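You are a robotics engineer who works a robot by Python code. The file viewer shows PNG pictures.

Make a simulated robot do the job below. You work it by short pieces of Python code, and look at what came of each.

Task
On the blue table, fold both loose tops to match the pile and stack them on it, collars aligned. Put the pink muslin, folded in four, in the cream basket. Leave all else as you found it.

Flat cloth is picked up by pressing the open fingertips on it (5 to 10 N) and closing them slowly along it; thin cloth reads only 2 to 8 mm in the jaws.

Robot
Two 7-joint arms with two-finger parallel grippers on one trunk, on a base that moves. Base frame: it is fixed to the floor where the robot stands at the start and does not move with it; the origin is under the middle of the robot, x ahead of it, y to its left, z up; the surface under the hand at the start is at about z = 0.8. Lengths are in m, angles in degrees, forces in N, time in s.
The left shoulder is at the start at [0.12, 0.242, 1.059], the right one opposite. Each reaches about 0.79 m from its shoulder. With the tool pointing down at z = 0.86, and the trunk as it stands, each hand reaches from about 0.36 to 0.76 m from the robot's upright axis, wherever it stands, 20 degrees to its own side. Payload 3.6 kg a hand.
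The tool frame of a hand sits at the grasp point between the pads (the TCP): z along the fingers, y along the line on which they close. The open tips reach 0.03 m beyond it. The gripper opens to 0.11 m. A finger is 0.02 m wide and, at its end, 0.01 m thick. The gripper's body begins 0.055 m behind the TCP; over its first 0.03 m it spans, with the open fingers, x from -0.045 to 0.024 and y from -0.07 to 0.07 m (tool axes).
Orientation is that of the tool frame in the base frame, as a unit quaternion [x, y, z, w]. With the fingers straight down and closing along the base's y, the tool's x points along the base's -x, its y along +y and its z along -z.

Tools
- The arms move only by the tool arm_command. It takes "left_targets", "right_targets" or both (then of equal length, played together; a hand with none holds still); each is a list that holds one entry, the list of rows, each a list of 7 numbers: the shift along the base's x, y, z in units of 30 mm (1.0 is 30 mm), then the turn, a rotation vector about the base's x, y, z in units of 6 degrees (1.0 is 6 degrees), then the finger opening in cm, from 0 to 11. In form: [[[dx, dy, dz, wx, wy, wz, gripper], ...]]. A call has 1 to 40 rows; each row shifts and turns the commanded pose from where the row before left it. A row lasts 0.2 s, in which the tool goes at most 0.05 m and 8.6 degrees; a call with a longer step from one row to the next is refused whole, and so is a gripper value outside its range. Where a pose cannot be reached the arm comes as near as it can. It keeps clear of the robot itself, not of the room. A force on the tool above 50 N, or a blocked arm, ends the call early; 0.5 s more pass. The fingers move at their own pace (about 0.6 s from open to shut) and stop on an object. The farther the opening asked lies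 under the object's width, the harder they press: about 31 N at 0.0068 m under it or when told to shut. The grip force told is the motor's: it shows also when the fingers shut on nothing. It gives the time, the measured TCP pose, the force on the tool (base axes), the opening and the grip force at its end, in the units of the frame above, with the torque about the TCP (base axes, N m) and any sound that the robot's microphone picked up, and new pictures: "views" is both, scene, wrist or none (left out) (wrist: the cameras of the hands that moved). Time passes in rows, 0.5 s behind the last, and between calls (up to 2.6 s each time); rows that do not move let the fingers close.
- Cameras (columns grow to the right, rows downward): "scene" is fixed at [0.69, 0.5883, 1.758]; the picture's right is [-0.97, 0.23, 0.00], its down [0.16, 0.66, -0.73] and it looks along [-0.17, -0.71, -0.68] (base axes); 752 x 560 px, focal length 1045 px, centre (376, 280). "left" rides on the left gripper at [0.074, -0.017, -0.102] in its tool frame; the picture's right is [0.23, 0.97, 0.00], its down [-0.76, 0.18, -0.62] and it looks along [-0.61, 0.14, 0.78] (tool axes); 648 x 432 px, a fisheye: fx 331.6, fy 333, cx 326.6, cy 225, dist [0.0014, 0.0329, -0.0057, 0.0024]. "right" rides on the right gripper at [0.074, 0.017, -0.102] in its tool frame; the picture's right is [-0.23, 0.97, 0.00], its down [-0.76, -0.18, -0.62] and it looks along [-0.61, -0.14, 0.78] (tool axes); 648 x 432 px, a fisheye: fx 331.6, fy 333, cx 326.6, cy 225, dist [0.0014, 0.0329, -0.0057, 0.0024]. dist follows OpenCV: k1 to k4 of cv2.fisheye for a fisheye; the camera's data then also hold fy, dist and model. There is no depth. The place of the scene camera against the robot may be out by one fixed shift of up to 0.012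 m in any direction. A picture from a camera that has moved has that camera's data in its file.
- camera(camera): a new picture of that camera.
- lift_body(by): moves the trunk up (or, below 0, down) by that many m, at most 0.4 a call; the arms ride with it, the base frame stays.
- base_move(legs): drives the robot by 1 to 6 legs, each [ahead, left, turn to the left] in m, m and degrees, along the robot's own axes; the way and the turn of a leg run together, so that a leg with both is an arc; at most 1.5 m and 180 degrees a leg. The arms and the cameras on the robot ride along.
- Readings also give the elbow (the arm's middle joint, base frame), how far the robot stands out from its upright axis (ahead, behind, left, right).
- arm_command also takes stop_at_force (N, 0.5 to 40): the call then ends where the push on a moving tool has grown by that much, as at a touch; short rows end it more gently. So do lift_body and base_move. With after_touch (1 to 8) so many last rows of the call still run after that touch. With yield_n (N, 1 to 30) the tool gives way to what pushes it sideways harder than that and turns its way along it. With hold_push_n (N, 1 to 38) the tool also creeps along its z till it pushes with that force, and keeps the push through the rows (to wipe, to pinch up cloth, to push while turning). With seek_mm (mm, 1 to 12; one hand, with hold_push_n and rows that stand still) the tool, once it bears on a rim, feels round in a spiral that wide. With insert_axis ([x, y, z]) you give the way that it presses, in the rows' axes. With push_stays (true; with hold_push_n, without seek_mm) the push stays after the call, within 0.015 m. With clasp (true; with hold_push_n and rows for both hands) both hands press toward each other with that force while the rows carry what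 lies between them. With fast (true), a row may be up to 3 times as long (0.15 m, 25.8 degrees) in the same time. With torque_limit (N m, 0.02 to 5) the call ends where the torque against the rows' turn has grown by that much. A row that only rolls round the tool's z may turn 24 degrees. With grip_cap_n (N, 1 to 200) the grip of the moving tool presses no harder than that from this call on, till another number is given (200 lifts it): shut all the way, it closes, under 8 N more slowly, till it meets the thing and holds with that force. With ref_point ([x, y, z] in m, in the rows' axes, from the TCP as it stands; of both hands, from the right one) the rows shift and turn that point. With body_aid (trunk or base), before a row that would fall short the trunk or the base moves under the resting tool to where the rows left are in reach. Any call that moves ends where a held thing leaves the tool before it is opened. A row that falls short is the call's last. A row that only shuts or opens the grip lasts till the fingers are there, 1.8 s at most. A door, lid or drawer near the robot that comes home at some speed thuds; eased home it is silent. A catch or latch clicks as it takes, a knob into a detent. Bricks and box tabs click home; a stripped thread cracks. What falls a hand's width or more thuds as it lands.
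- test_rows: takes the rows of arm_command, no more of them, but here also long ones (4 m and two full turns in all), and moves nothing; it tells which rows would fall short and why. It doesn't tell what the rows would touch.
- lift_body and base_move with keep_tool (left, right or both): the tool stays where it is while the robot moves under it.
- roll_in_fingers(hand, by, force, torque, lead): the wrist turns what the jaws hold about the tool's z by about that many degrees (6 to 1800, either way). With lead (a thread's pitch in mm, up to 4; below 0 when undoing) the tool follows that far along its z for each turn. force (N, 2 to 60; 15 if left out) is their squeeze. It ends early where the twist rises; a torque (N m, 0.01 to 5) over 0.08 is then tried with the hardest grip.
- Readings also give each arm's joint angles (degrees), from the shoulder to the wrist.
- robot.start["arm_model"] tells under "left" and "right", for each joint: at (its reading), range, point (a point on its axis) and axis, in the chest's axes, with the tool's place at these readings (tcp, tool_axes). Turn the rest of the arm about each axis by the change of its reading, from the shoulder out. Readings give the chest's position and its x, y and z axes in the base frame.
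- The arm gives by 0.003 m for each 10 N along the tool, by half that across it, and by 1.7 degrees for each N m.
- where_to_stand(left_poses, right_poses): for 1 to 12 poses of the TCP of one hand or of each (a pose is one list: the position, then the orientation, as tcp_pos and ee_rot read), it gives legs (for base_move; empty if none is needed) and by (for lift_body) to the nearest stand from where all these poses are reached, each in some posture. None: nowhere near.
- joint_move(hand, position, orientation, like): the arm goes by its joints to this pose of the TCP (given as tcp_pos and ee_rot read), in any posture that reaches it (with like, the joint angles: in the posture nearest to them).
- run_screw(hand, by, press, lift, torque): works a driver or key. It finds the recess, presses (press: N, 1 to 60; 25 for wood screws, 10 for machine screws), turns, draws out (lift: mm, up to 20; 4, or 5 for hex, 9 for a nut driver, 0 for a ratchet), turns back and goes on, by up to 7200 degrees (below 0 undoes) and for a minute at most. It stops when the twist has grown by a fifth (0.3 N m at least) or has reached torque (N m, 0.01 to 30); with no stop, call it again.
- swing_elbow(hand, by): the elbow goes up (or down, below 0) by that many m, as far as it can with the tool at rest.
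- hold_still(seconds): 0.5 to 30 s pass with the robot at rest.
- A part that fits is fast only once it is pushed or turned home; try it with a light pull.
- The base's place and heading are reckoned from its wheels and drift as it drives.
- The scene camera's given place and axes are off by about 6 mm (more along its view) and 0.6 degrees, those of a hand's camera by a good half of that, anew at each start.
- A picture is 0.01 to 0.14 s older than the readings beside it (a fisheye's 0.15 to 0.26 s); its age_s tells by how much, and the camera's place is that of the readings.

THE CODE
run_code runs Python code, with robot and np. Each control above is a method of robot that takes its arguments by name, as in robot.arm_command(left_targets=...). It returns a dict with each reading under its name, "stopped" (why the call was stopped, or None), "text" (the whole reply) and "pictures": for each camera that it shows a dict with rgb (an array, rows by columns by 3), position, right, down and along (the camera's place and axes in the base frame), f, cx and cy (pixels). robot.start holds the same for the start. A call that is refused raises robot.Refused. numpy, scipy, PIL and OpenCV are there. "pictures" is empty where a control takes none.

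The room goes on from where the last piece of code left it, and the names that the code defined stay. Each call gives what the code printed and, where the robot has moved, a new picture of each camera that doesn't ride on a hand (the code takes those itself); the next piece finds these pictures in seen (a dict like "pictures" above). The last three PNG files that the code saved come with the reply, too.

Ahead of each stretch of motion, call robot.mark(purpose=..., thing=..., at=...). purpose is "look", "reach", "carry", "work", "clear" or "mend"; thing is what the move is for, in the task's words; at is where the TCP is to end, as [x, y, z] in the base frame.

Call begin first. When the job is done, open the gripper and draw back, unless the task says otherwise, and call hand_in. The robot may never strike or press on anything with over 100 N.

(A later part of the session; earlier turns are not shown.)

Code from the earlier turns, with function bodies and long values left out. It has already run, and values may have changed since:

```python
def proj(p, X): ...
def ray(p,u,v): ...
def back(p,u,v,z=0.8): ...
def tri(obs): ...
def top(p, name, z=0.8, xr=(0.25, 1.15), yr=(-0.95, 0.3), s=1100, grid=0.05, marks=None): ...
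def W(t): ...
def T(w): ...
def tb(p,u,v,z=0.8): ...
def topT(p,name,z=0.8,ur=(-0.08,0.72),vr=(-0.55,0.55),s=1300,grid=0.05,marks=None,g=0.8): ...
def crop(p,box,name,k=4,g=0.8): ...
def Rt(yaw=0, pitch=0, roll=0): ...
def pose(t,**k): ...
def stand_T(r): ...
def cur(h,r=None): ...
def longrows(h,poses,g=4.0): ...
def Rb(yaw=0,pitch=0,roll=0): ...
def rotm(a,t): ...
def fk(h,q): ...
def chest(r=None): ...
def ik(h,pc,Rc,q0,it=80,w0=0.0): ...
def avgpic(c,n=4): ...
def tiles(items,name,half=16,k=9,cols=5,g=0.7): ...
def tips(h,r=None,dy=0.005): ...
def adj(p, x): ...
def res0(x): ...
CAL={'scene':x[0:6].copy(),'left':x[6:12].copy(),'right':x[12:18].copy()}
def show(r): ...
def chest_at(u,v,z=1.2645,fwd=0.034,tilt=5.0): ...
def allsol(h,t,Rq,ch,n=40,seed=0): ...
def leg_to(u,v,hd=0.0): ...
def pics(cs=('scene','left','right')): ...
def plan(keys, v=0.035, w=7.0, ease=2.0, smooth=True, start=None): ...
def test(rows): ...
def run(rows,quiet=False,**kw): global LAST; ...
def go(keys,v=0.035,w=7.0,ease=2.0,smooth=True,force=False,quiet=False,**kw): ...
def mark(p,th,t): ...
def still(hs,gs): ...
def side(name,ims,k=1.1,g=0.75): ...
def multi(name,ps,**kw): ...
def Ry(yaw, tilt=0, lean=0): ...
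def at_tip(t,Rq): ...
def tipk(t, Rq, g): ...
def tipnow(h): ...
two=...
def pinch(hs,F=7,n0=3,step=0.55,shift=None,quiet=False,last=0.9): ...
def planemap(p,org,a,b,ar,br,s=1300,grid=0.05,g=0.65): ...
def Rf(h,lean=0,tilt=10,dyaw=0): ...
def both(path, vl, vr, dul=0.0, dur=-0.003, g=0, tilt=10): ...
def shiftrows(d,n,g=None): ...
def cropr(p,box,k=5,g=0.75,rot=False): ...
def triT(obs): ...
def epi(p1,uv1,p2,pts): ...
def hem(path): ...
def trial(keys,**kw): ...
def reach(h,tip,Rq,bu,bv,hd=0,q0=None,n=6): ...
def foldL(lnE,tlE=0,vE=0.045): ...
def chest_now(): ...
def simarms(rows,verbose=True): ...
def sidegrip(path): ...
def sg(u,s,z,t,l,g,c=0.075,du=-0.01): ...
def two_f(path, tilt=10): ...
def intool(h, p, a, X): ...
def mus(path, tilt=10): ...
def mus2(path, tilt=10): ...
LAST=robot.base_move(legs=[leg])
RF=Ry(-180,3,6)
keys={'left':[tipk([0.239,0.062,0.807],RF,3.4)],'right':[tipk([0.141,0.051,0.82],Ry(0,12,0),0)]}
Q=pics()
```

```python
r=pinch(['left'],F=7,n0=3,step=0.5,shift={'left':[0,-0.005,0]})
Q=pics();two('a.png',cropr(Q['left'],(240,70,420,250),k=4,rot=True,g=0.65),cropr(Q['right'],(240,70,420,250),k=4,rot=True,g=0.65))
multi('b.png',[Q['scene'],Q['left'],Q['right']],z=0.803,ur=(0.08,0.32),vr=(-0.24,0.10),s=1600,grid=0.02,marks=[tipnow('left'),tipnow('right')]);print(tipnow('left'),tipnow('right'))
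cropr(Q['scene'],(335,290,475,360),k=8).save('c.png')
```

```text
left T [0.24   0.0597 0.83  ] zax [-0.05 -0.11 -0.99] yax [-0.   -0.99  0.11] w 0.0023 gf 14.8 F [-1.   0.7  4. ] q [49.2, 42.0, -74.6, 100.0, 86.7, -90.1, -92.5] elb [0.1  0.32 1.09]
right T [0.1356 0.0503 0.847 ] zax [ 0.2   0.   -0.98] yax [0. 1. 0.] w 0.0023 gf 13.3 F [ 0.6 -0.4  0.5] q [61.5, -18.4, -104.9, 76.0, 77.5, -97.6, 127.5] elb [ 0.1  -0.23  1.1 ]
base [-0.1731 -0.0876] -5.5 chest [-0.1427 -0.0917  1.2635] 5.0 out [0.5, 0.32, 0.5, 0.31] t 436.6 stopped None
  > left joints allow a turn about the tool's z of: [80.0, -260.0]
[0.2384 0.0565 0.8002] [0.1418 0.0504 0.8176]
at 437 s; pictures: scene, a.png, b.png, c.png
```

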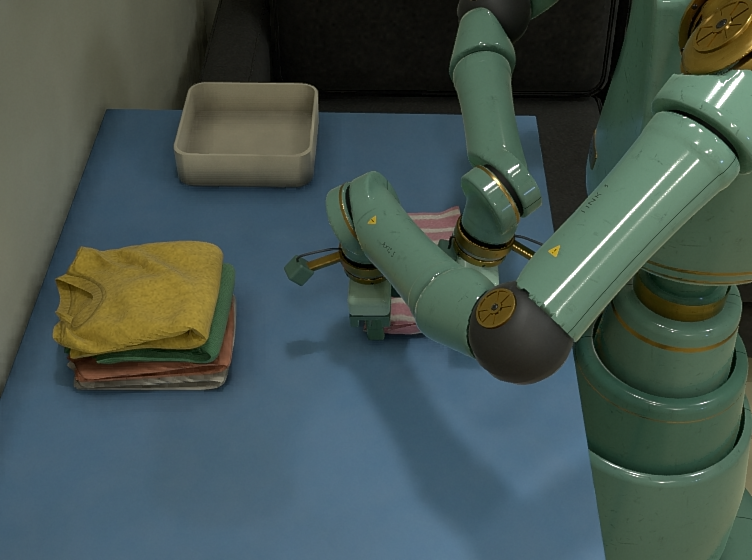

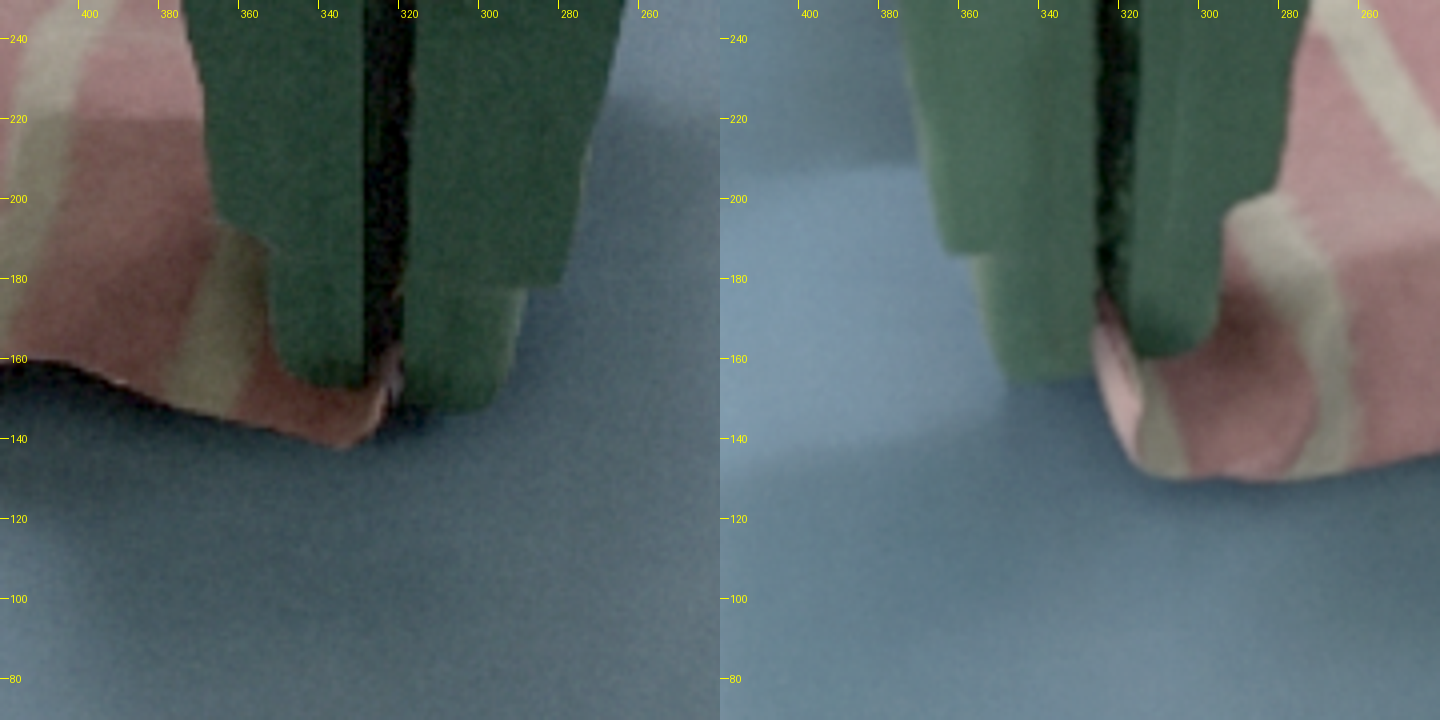

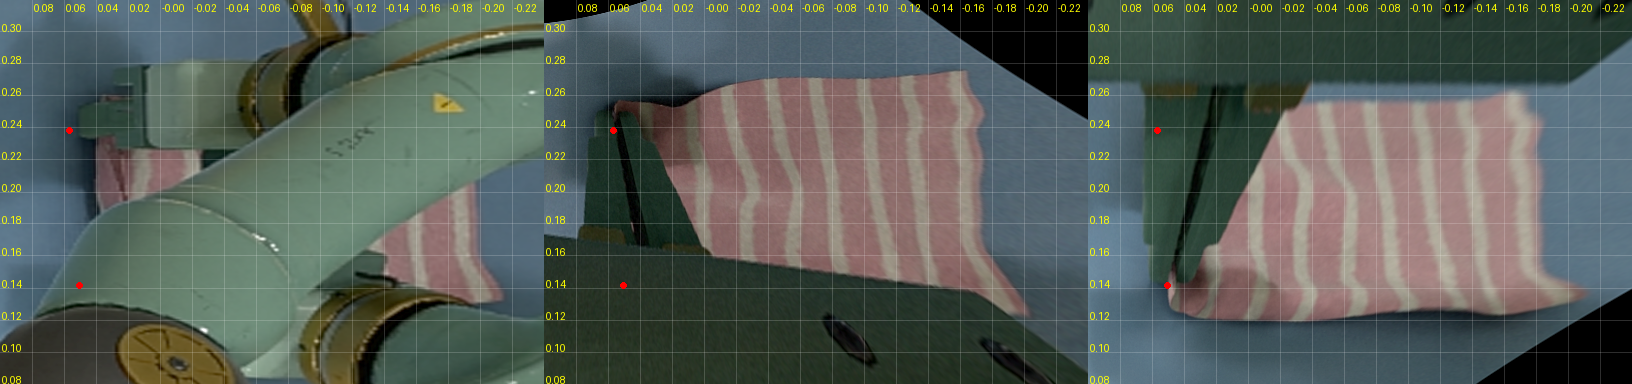

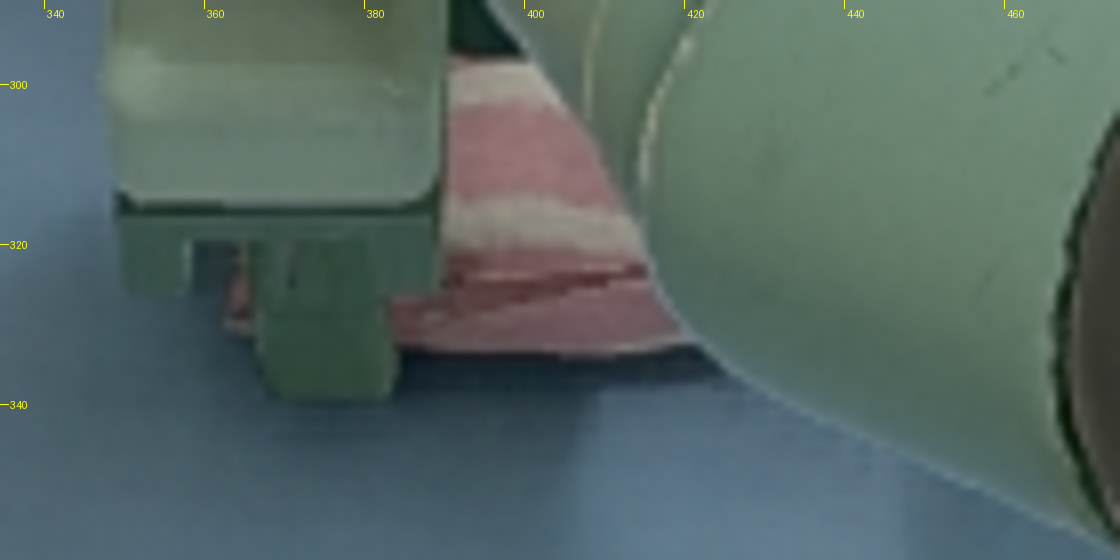

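```python
def f2(path):
    # rows: vL,vR,z,lean (fingers toward +v),grip
    return {'left':[tipk([0.240,vl,z],Ry(-180,7,-ln),g) for vl,vr,z,ln,g in path],'right':[tipk([0.1425,vr,z],Ry(0,12,ln+2),g) for vl,vr,z,ln,g in path]}
P=[(0.045,0.040,0.84,-3,0),(0.005,-0.002,0.885,0,0),(-0.05,-0.057,0.902,4,0),(-0.105,-0.112,0.882,10,0),(-0.141,-0.148,0.846,15,0),(-0.155,-0.162,0.82,18,0)]
rows=plan(f2(P),v=0.02);o=simarms(rows);print(np.round(o['left'][-1][1]),np.round(o['right'][-1][1]))
mark('work','pink muslin: second fold',[0.243,-0.164,0.848])
go(f2(P),v=0.02)
Q=pics();side('c.png',[Q['left'],Q['right']])
multi('b.png',[Q['scene'],Q['left'],Q['right']],z=0.805,ur=(0.08,0.32),vr=(-0.24,0.0),s=2200,grid=0.02,marks=[tipnow('left'),tipnow('right')]);print(tipnow('left'),tipnow('right'))
```

```text
min arm-arm 0.106 at row 1 [0.24 0.06 0.85] [0.14 0.05 0.85]
[  65.  -12.  -91.   49.  103. -116.  -72.] [ 57.  36. -98. 119.  56. -69. 104.]
test 18 rows (x1): every row is in reach
left T [ 0.2433 -0.1641  0.8469] zax [-0.12  0.31 -0.95] yax [-0.03 -0.95 -0.3 ] w 0.0023 gf 15.3 F [-0.9  0.5 -0.2] q [65.4, -11.9, -92.0, 49.6, 103.3, -115.2, -71.6] elb [0.15 0.03 1.11]
right T [ 0.1363 -0.1728  0.8469] zax [ 0.2   0.34 -0.92] yax [-0.07  0.94  0.34] w 0.0023 gf 13.5 F [-0.1 -0.8  1.2] q [57.0, 36.0, -98.8, 118.8, 55.4, -68.9, 104.7] elb [ 0.05 -0.51  1.09]
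base [-0.1731 -0.0875] -5.5 chest [-0.1424 -0.0918  1.2635] 5.0 out [0.54, 0.32, 0.3, 0.47] t 440.7 stopped None
  > left joints allow a turn about the tool's z of: [100.0, -250.0]
  > right joints allow a turn about the tool's z of: [110.0, -320.0]
[ 0.2398 -0.1549  0.8185] [ 0.1422 -0.1626  0.8194]
at 441 s; pictures: scene, c.png, b.png
```

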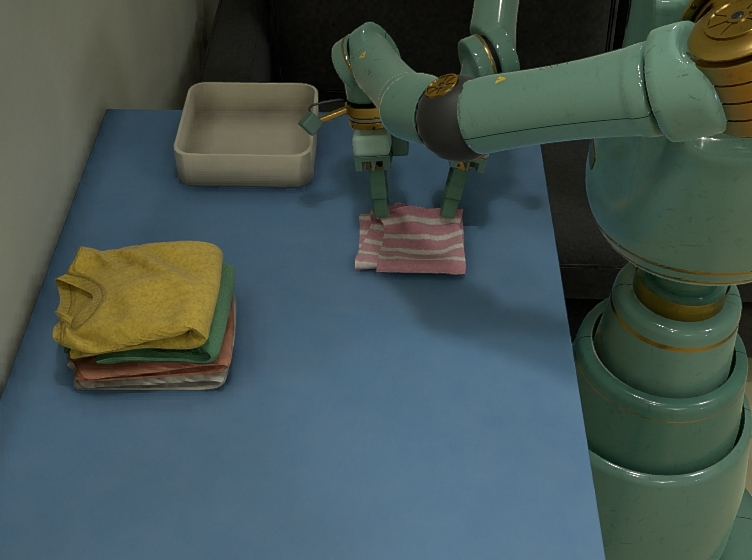

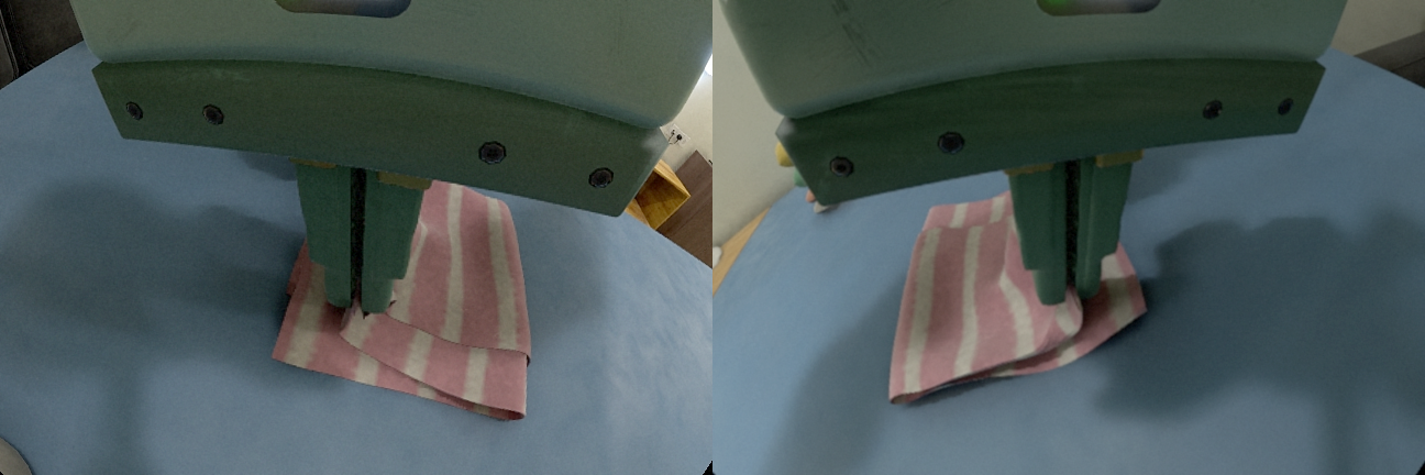

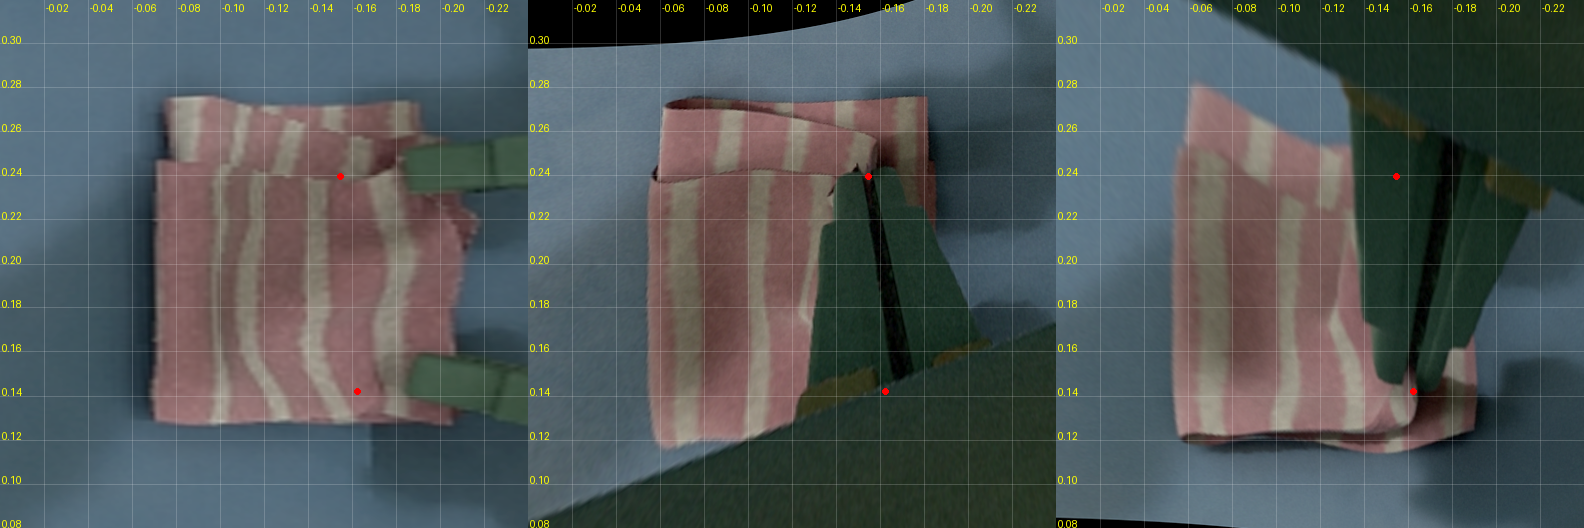

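```python
mark('clear','pink muslin: folded in four',[0.25,-0.17,0.90])
P=[(-0.162,-0.169,0.812,20,0),(-0.167,-0.174,0.814,20,1.4),(-0.186,-0.193,0.817,20,1.6),(-0.193,-0.20,0.845,16,1.8)]
keys=f2(P)
keys['left']+=[tipk([0.255,-0.11,0.90],Ry(-165,7,-2),2.0),tipk([0.24,0.10,0.93],Ry(-110,7,0),2.0)]
keys['right']+=[tipk([0.15,-0.185,0.885],Ry(0,12,10),2.4),tipk([0.185,-0.09,0.875],Ry(0,8,0),2.8)]
vv=[0.007,0.002,0.009,0.018,0.04,0.045]
o=simarms(plan(keys,v=vv,w=8))
go(keys,v=vv,w=8)
Q=pics();side('c.png',[Q['left'],Q['right']])
multi('b.png',[Q['scene'],Q['right']],z=0.805,ur=(0.08,0.32),vr=(-0.24,0.0),s=3000,grid=0.02,marks=[tipnow('right')])
```

```text
min arm-arm 0.107 at row 3 [ 0.24 -0.17  0.84] [ 0.14 -0.18  0.84]
test 20 rows (x1): every row is in reach
left T [0.2421 0.104  0.9594] zax [-0.05 -0.12 -0.99] yax [ 0.94 -0.35 -0.  ] w 0.0188 gf 0.0 F [-0.6  0.3  0.1] q [66.3, 56.3, -76.8, 116.0, 106.6, -98.6, -16.8] elb [0.1  0.37 1.17]
right T [ 0.181  -0.0893  0.9054] zax [ 0.13 -0.   -0.99] yax [-0.  1. -0.] w 0.0267 gf 0.0 F [ 0.2 -0.1  0.3] q [73.6, 7.5, -100.0, 102.1, 89.2, -99.9, 124.1] elb [ 0.14 -0.37  1.14]
base [-0.1731 -0.0875] -5.5 chest [-0.1422 -0.0916  1.2632] 5.0 out [0.46, 0.32, 0.55, 0.31] t 445.2 stopped None
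  > left joints allow a turn about the tool's z of: [160.0, -190.0]
  > right joints allow a turn about the tool's z of: [40.0, -290.0]
at 445 s; pictures: scene, c.png, b.png
```

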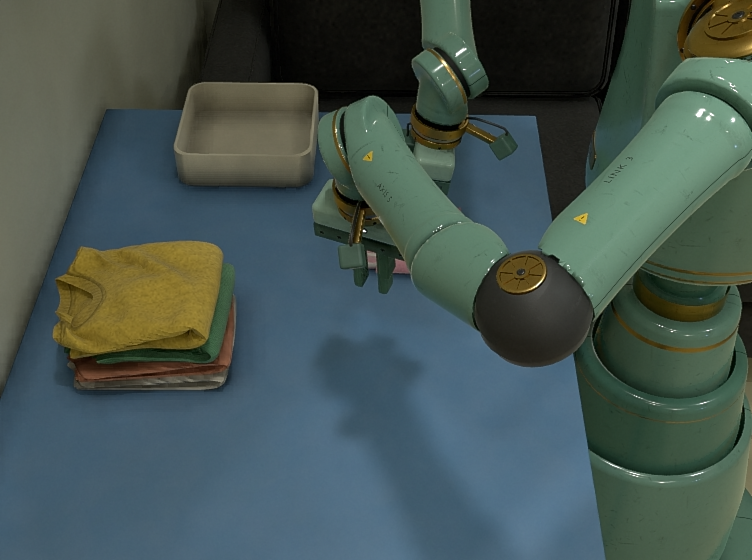

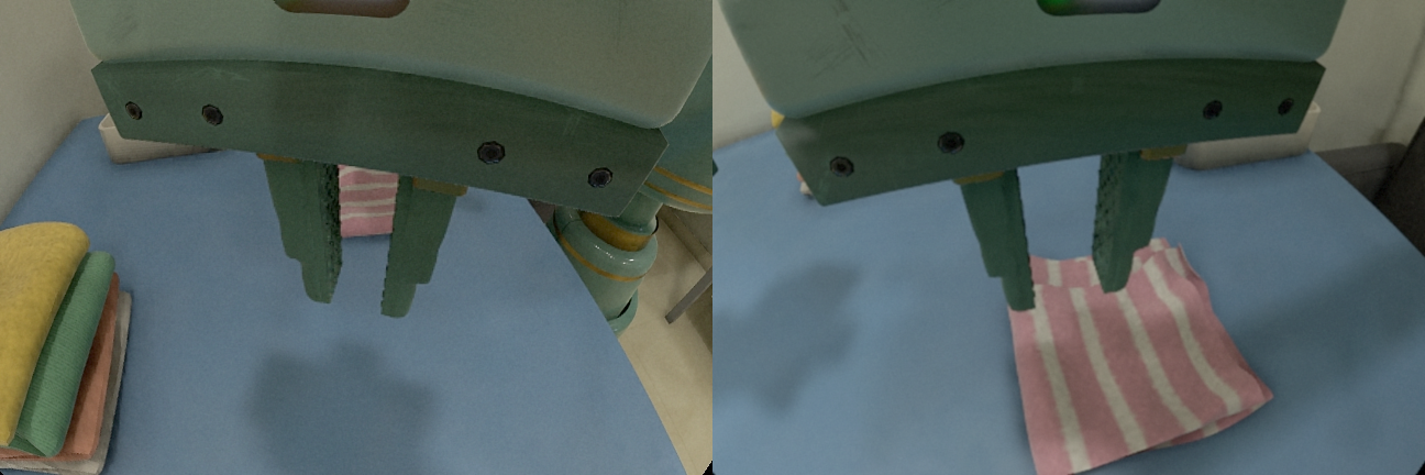

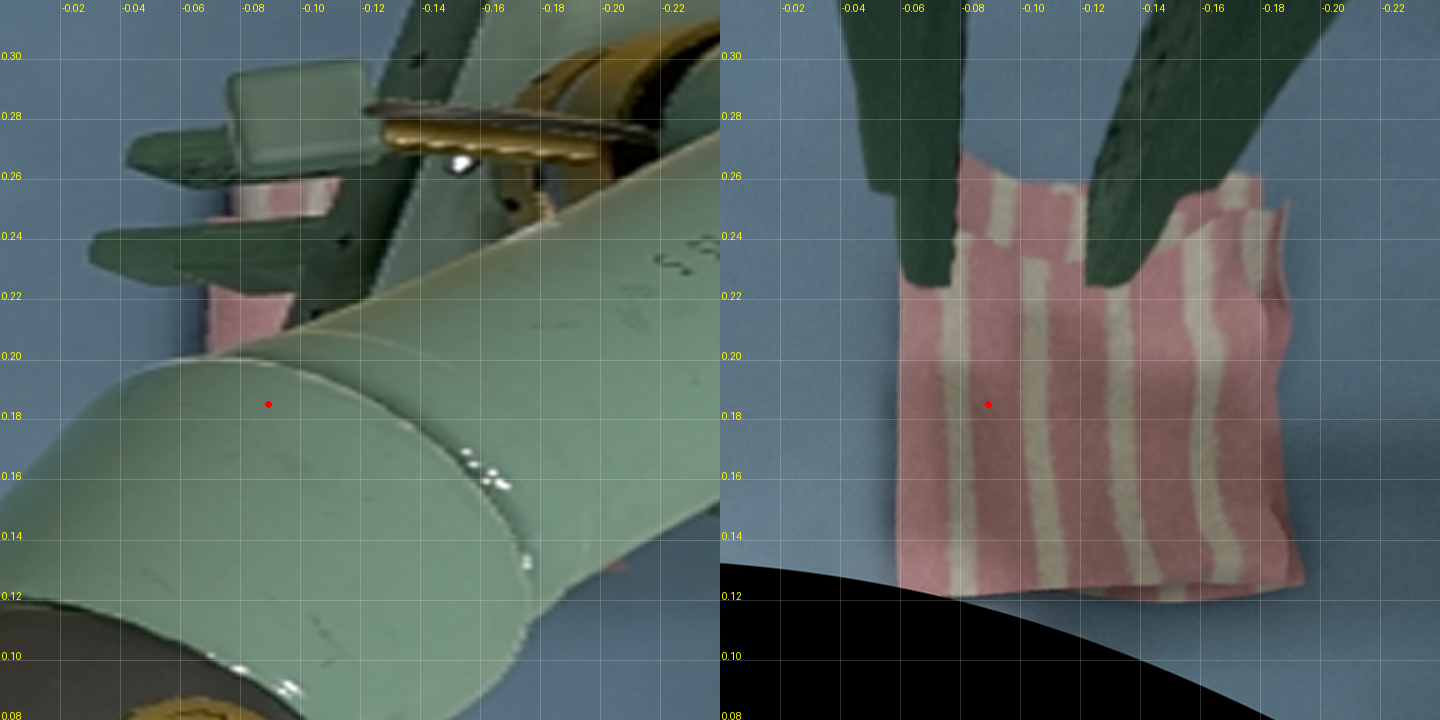

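```python
ps=adj(avgpic('scene'),CAL['scene'])
two('a.png',topT(ps,None,z=0.88,ur=(0.30,0.60),vr=(-0.47,-0.20),s=2700,grid=0.02),topT(ps,None,z=0.803,ur=(0.30,0.60),vr=(-0.49,-0.22),s=2700,grid=0.02))
cropr(ps,(160,70,335,200),k=7).save('b.png')
```

```text
at 445 s; pictures: a.png, b.png
```

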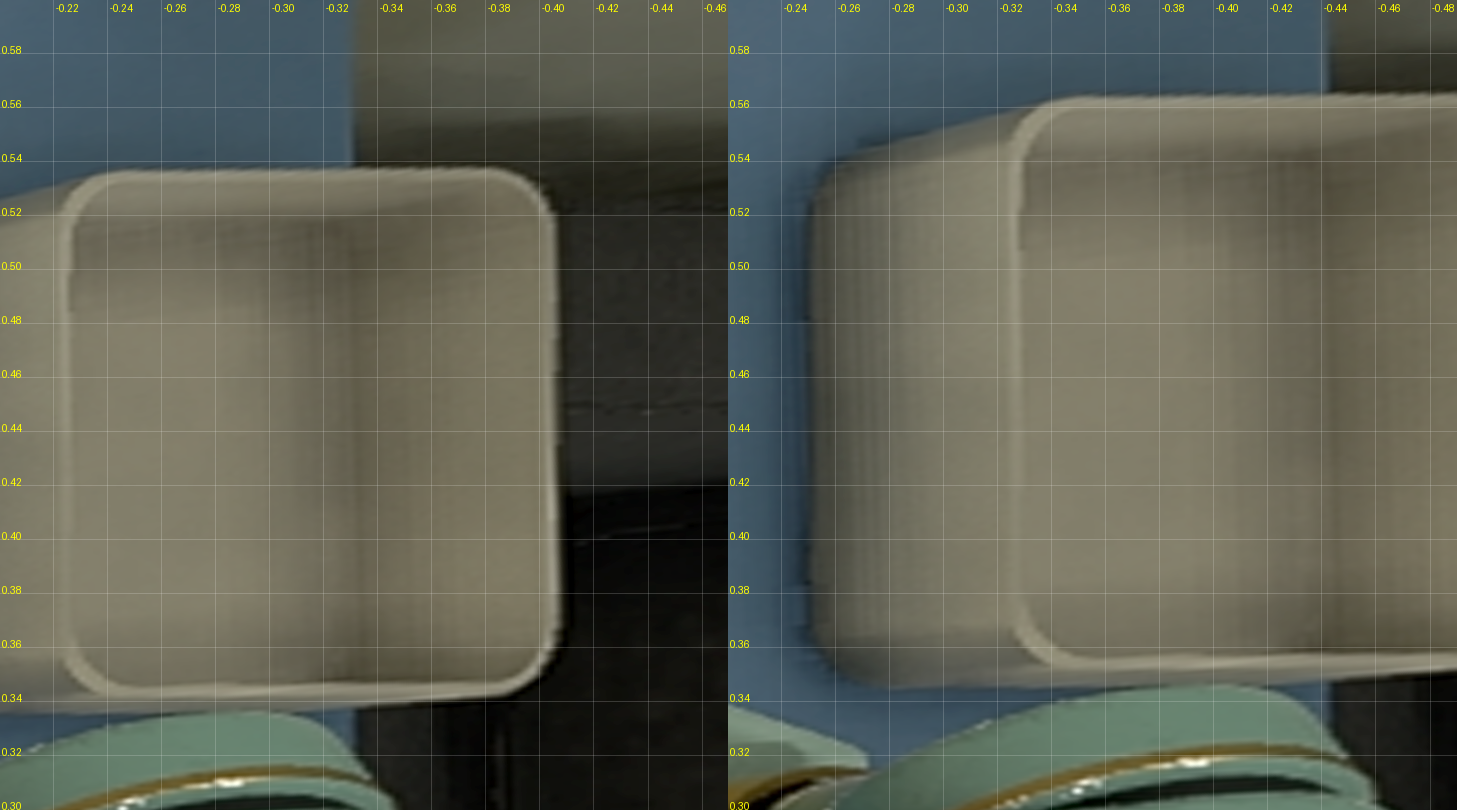

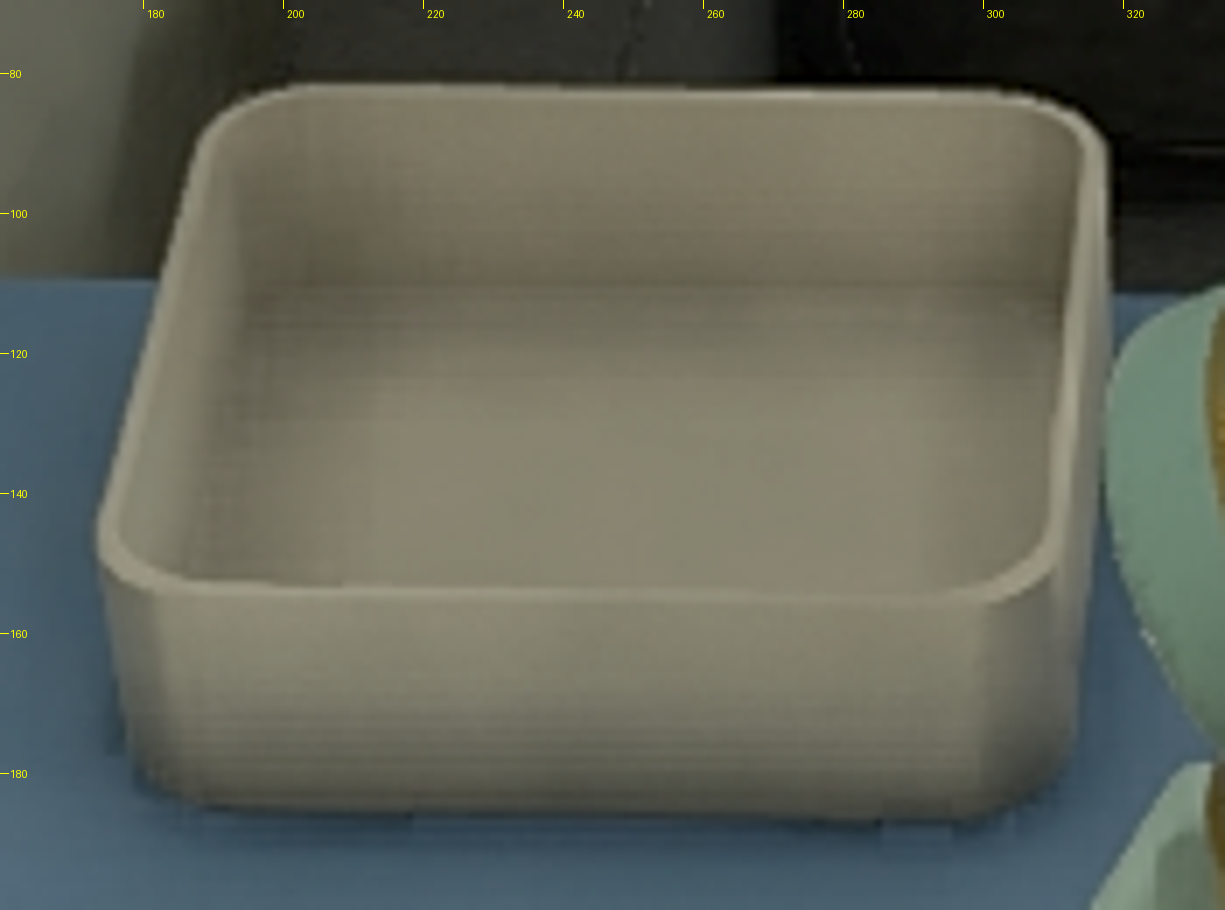

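```python
RP=Ry(0,12,-6)
print(reach('right',[0.44,-0.29,0.815],Ry(0,12,-6),-0.1731,-0.0875,-5.5),reach('right',[0.44,-0.40,0.93],Ry(0,12,0),-0.1731,-0.0875,-5.5))
mark('reach','pink muslin: middle of the fold',[0.183,-0.068,0.831])
go({'right':[tipk([0.187,-0.071,0.835],RP,2.8),tipk([0.188,-0.0705,0.81],RP,2.8)]},v=0.022,quiet=True)
Q=pics();A=cropr(Q['right'],(240,70,420,250),k=4,rot=True,g=0.65)
r=pinch(['right'],F=7,n0=4,shift={'right':[0,-0.003,0]})
Q=pics();two('a.png',A,cropr(Q['right'],(240,70,420,250),k=4,rot=True,g=0.65));side('c.png',[Q['left'],Q['right']]);print(tipnow('right'))
```

```text
(array([ 70.,   5., -88.,  35.,  84., -74.,  52.]), np.float64(0.0)) (array([ 79.,  29., -82.,  58.,  98., -85.,  49.]), np.float64(0.0001))
test 6 rows (x1): every row is in reach
left T [0.2418 0.104  0.9596] zax [-0.05 -0.12 -0.99] yax [ 0.94 -0.35 -0.  ] w 0.0188 gf 0.1 F [-0.8  0.3  0. ] q [66.4, 56.2, -76.9, 116.0, 106.7, -98.7, -16.8] elb [0.1  0.37 1.17]
right T [ 0.184  -0.0703  0.8308] zax [ 0.21 -0.1  -0.97] yax [ 0.03  0.99 -0.1 ] w 0.0026 gf 11.3 F [-0.1  0.4  6.9] q [66.2, -1.2, -106.5, 87.4, 78.5, -97.5, 124.3] elb [ 0.12 -0.33  1.11]
base [-0.1731 -0.0875] -5.5 chest [-0.1427 -0.0913  1.2632] 5.0 out [0.46, 0.32, 0.55, 0.3] t 454.4 stopped None
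  > right joints allow a turn about the tool's z of: [50.0, -300.0]
[ 0.1903 -0.0734  0.8016]
at 454 s; pictures: scene, a.png, c.png
```

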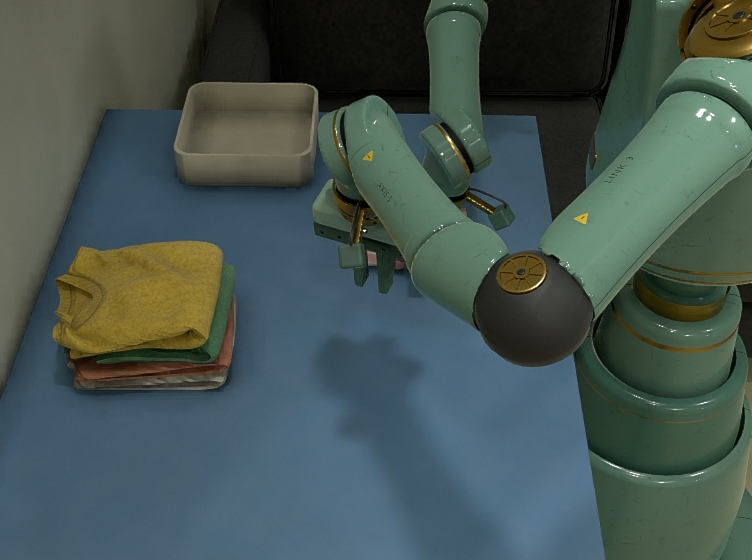

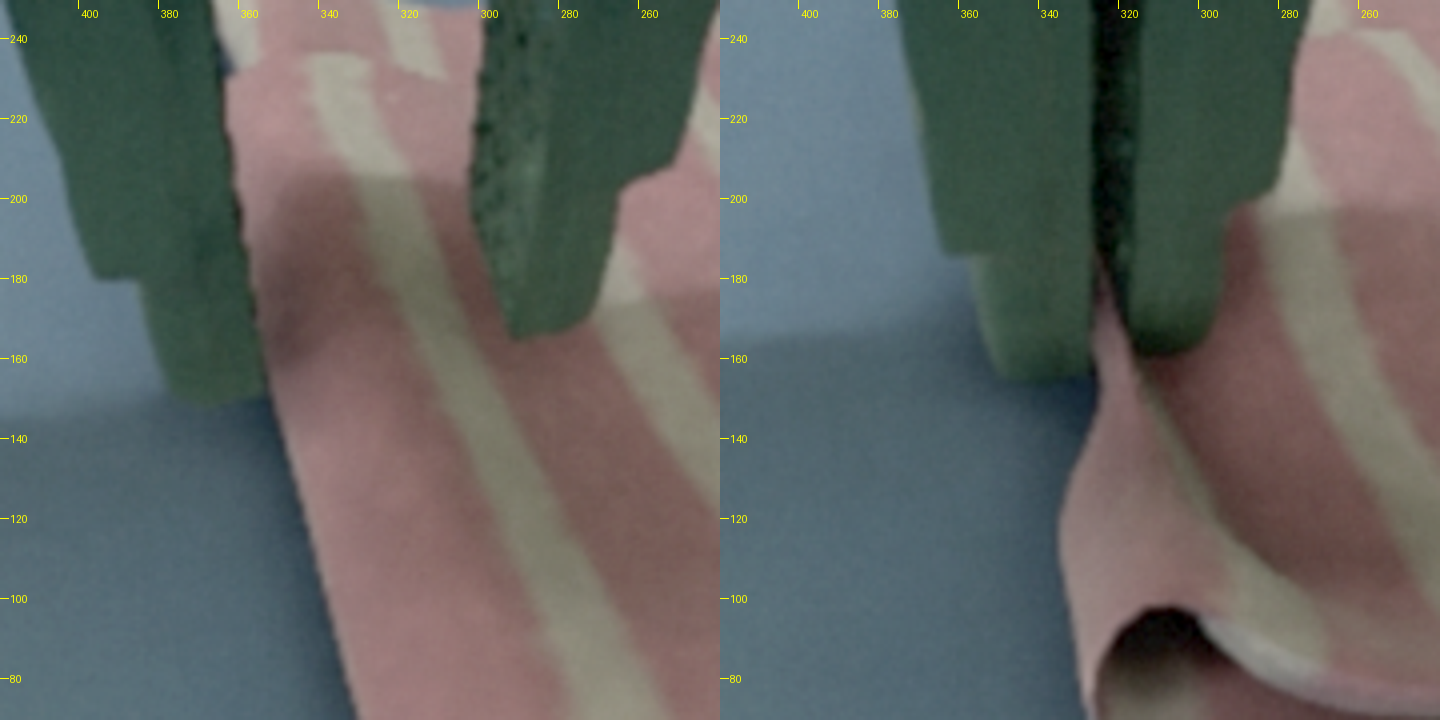

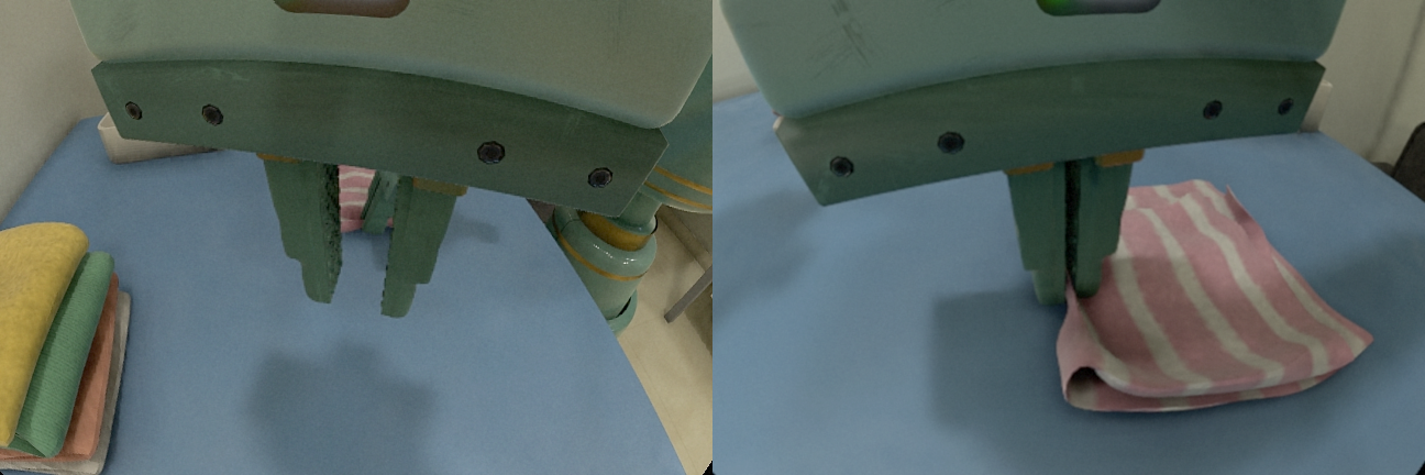

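```python
mark('carry','pink muslin to the cream basket',[0.425,-0.37,1.01])
keys={'right':[tipk([0.191,-0.088,0.85],Ry(0,12,-6),0),tipk([0.21,-0.15,0.935],Ry(0,12,-4),0),tipk([0.31,-0.27,1.005],Ry(0,12,0),0),tipk([0.432,-0.365,0.995],Ry(0,12,0),0)]}
go(keys,v=[0.02,0.028,0.035,0.03])
Q=pics();side('c.png',[Q['left'],Q['right']]);cropr(Q['scene'],(150,0,350,200),k=5).save('a.png')
topT(Q['right'],'b.png',z=0.86,ur=(0.30,0.60),vr=(-0.47,-0.20),s=2700,grid=0.02,marks=[tipnow('right')])
```

```text
test 19 rows (x1): every row is in reach
left T [0.2417 0.1037 0.9591] zax [-0.05 -0.12 -0.99] yax [ 0.94 -0.35 -0.  ] w 0.0188 gf 0.1 F [-0.7  0.3  0.1] q [66.3, 56.2, -76.9, 116.1, 106.6, -98.6, -16.7] elb [0.1  0.37 1.17]
right T [ 0.4259 -0.3668  1.0212] zax [ 0.21 -0.   -0.98] yax [ 0.  1. -0.] w 0.0023 gf 10.9 F [ 0.3 -0.3  0.2] q [84.3, 28.9, -80.5, 65.5, 102.3, -95.5, 59.7] elb [ 0.12 -0.49  1.21]
base [-0.1731 -0.0875] -5.5 chest [-0.1421 -0.0915  1.2632] 5.1 out [0.66, 0.32, 0.55, 0.44] t 458.7 stopped None
  > right joints allow a turn about the tool's z of: [110.0, -230.0]
at 460 s; pictures: scene, c.png, a.png, b.png
```

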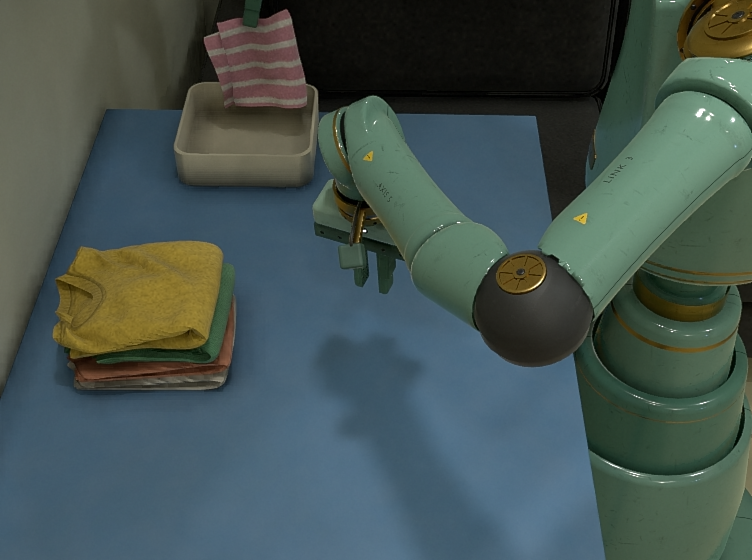

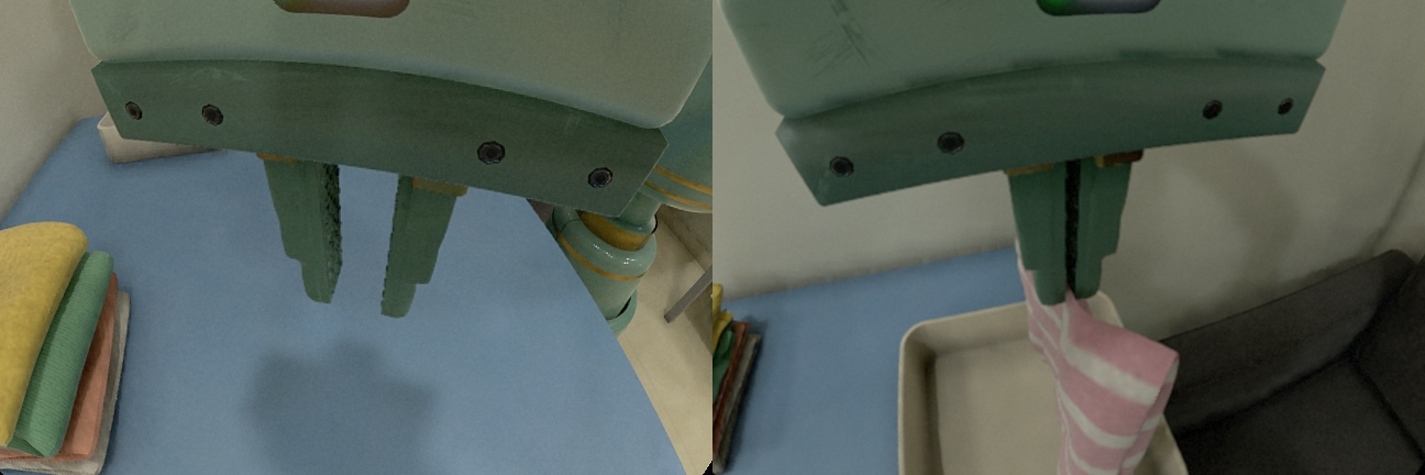

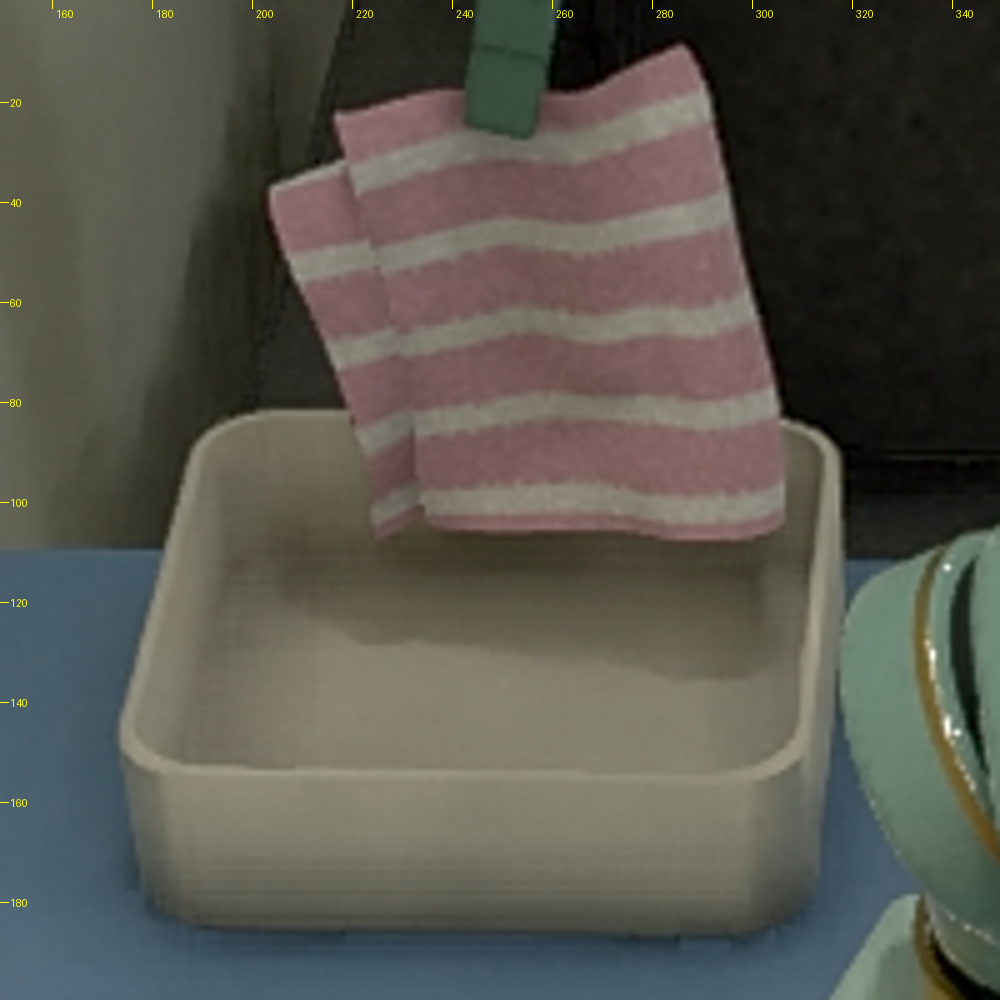

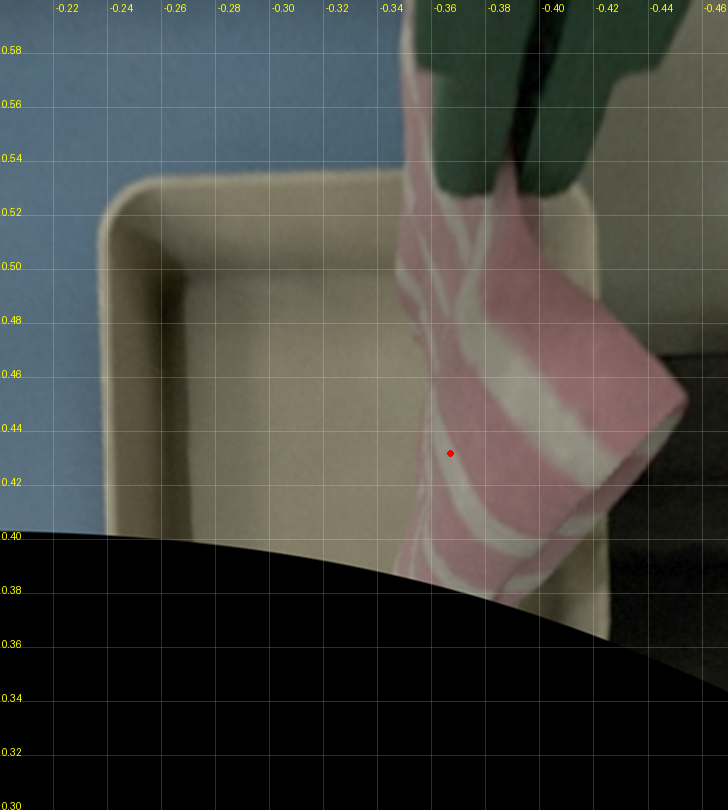

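```python
mark('carry','pink muslin into the cream basket',[0.437,-0.283,0.85])
keys={'right':[tipk([0.444,-0.398,0.945],Ry(0,12,0),0),tipk([0.444,-0.382,0.917],Ry(0,12,-2),0),tipk([0.443,-0.345,0.885],Ry(0,12,-5),0),tipk([0.442,-0.31,0.85],Ry(0,12,-7),0),tipk([0.441,-0.289,0.824],Ry(0,12,-8),0)]}
go(keys,v=[0.022,0.016,0.018,0.018,0.014])
Q=pics();side('c.png',[Q['left'],Q['right']]);cropr(Q['scene'],(150,20,350,200),k=5).save('a.png')
topT(Q['right'],'b.png',z=0.812,ur=(0.30,0.60),vr=(-0.47,-0.20),s=2700,grid=0.02,marks=[tipnow('right')])
```

```text
test 15 rows (x1): every row is in reach
left T [0.2418 0.104  0.959 ] zax [-0.05 -0.12 -0.99] yax [ 0.94 -0.35 -0.  ] w 0.0188 gf 0.1 F [-0.6  0.3  0.2] q [66.3, 56.2, -76.9, 116.1, 106.6, -98.6, -16.7] elb [0.1  0.37 1.17]
right T [ 0.4352 -0.2838  0.8533] zax [ 0.21 -0.14 -0.97] yax [ 0.02  0.99 -0.13] w 0.0023 gf 10.5 F [ 0.7 -0.3  0.2] q [70.9, 3.3, -85.1, 33.2, 81.7, -76.8, 53.0] elb [ 0.14 -0.35  1.14]
base [-0.1731 -0.0875] -5.5 chest [-0.1421 -0.0913  1.2632] 5.1 out [0.66, 0.32, 0.55, 0.3] t 463.6 stopped None
  > right joints allow a turn about the tool's z of: [120.0, -220.0]
at 464 s; pictures: scene, c.png, a.png, b.png
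```

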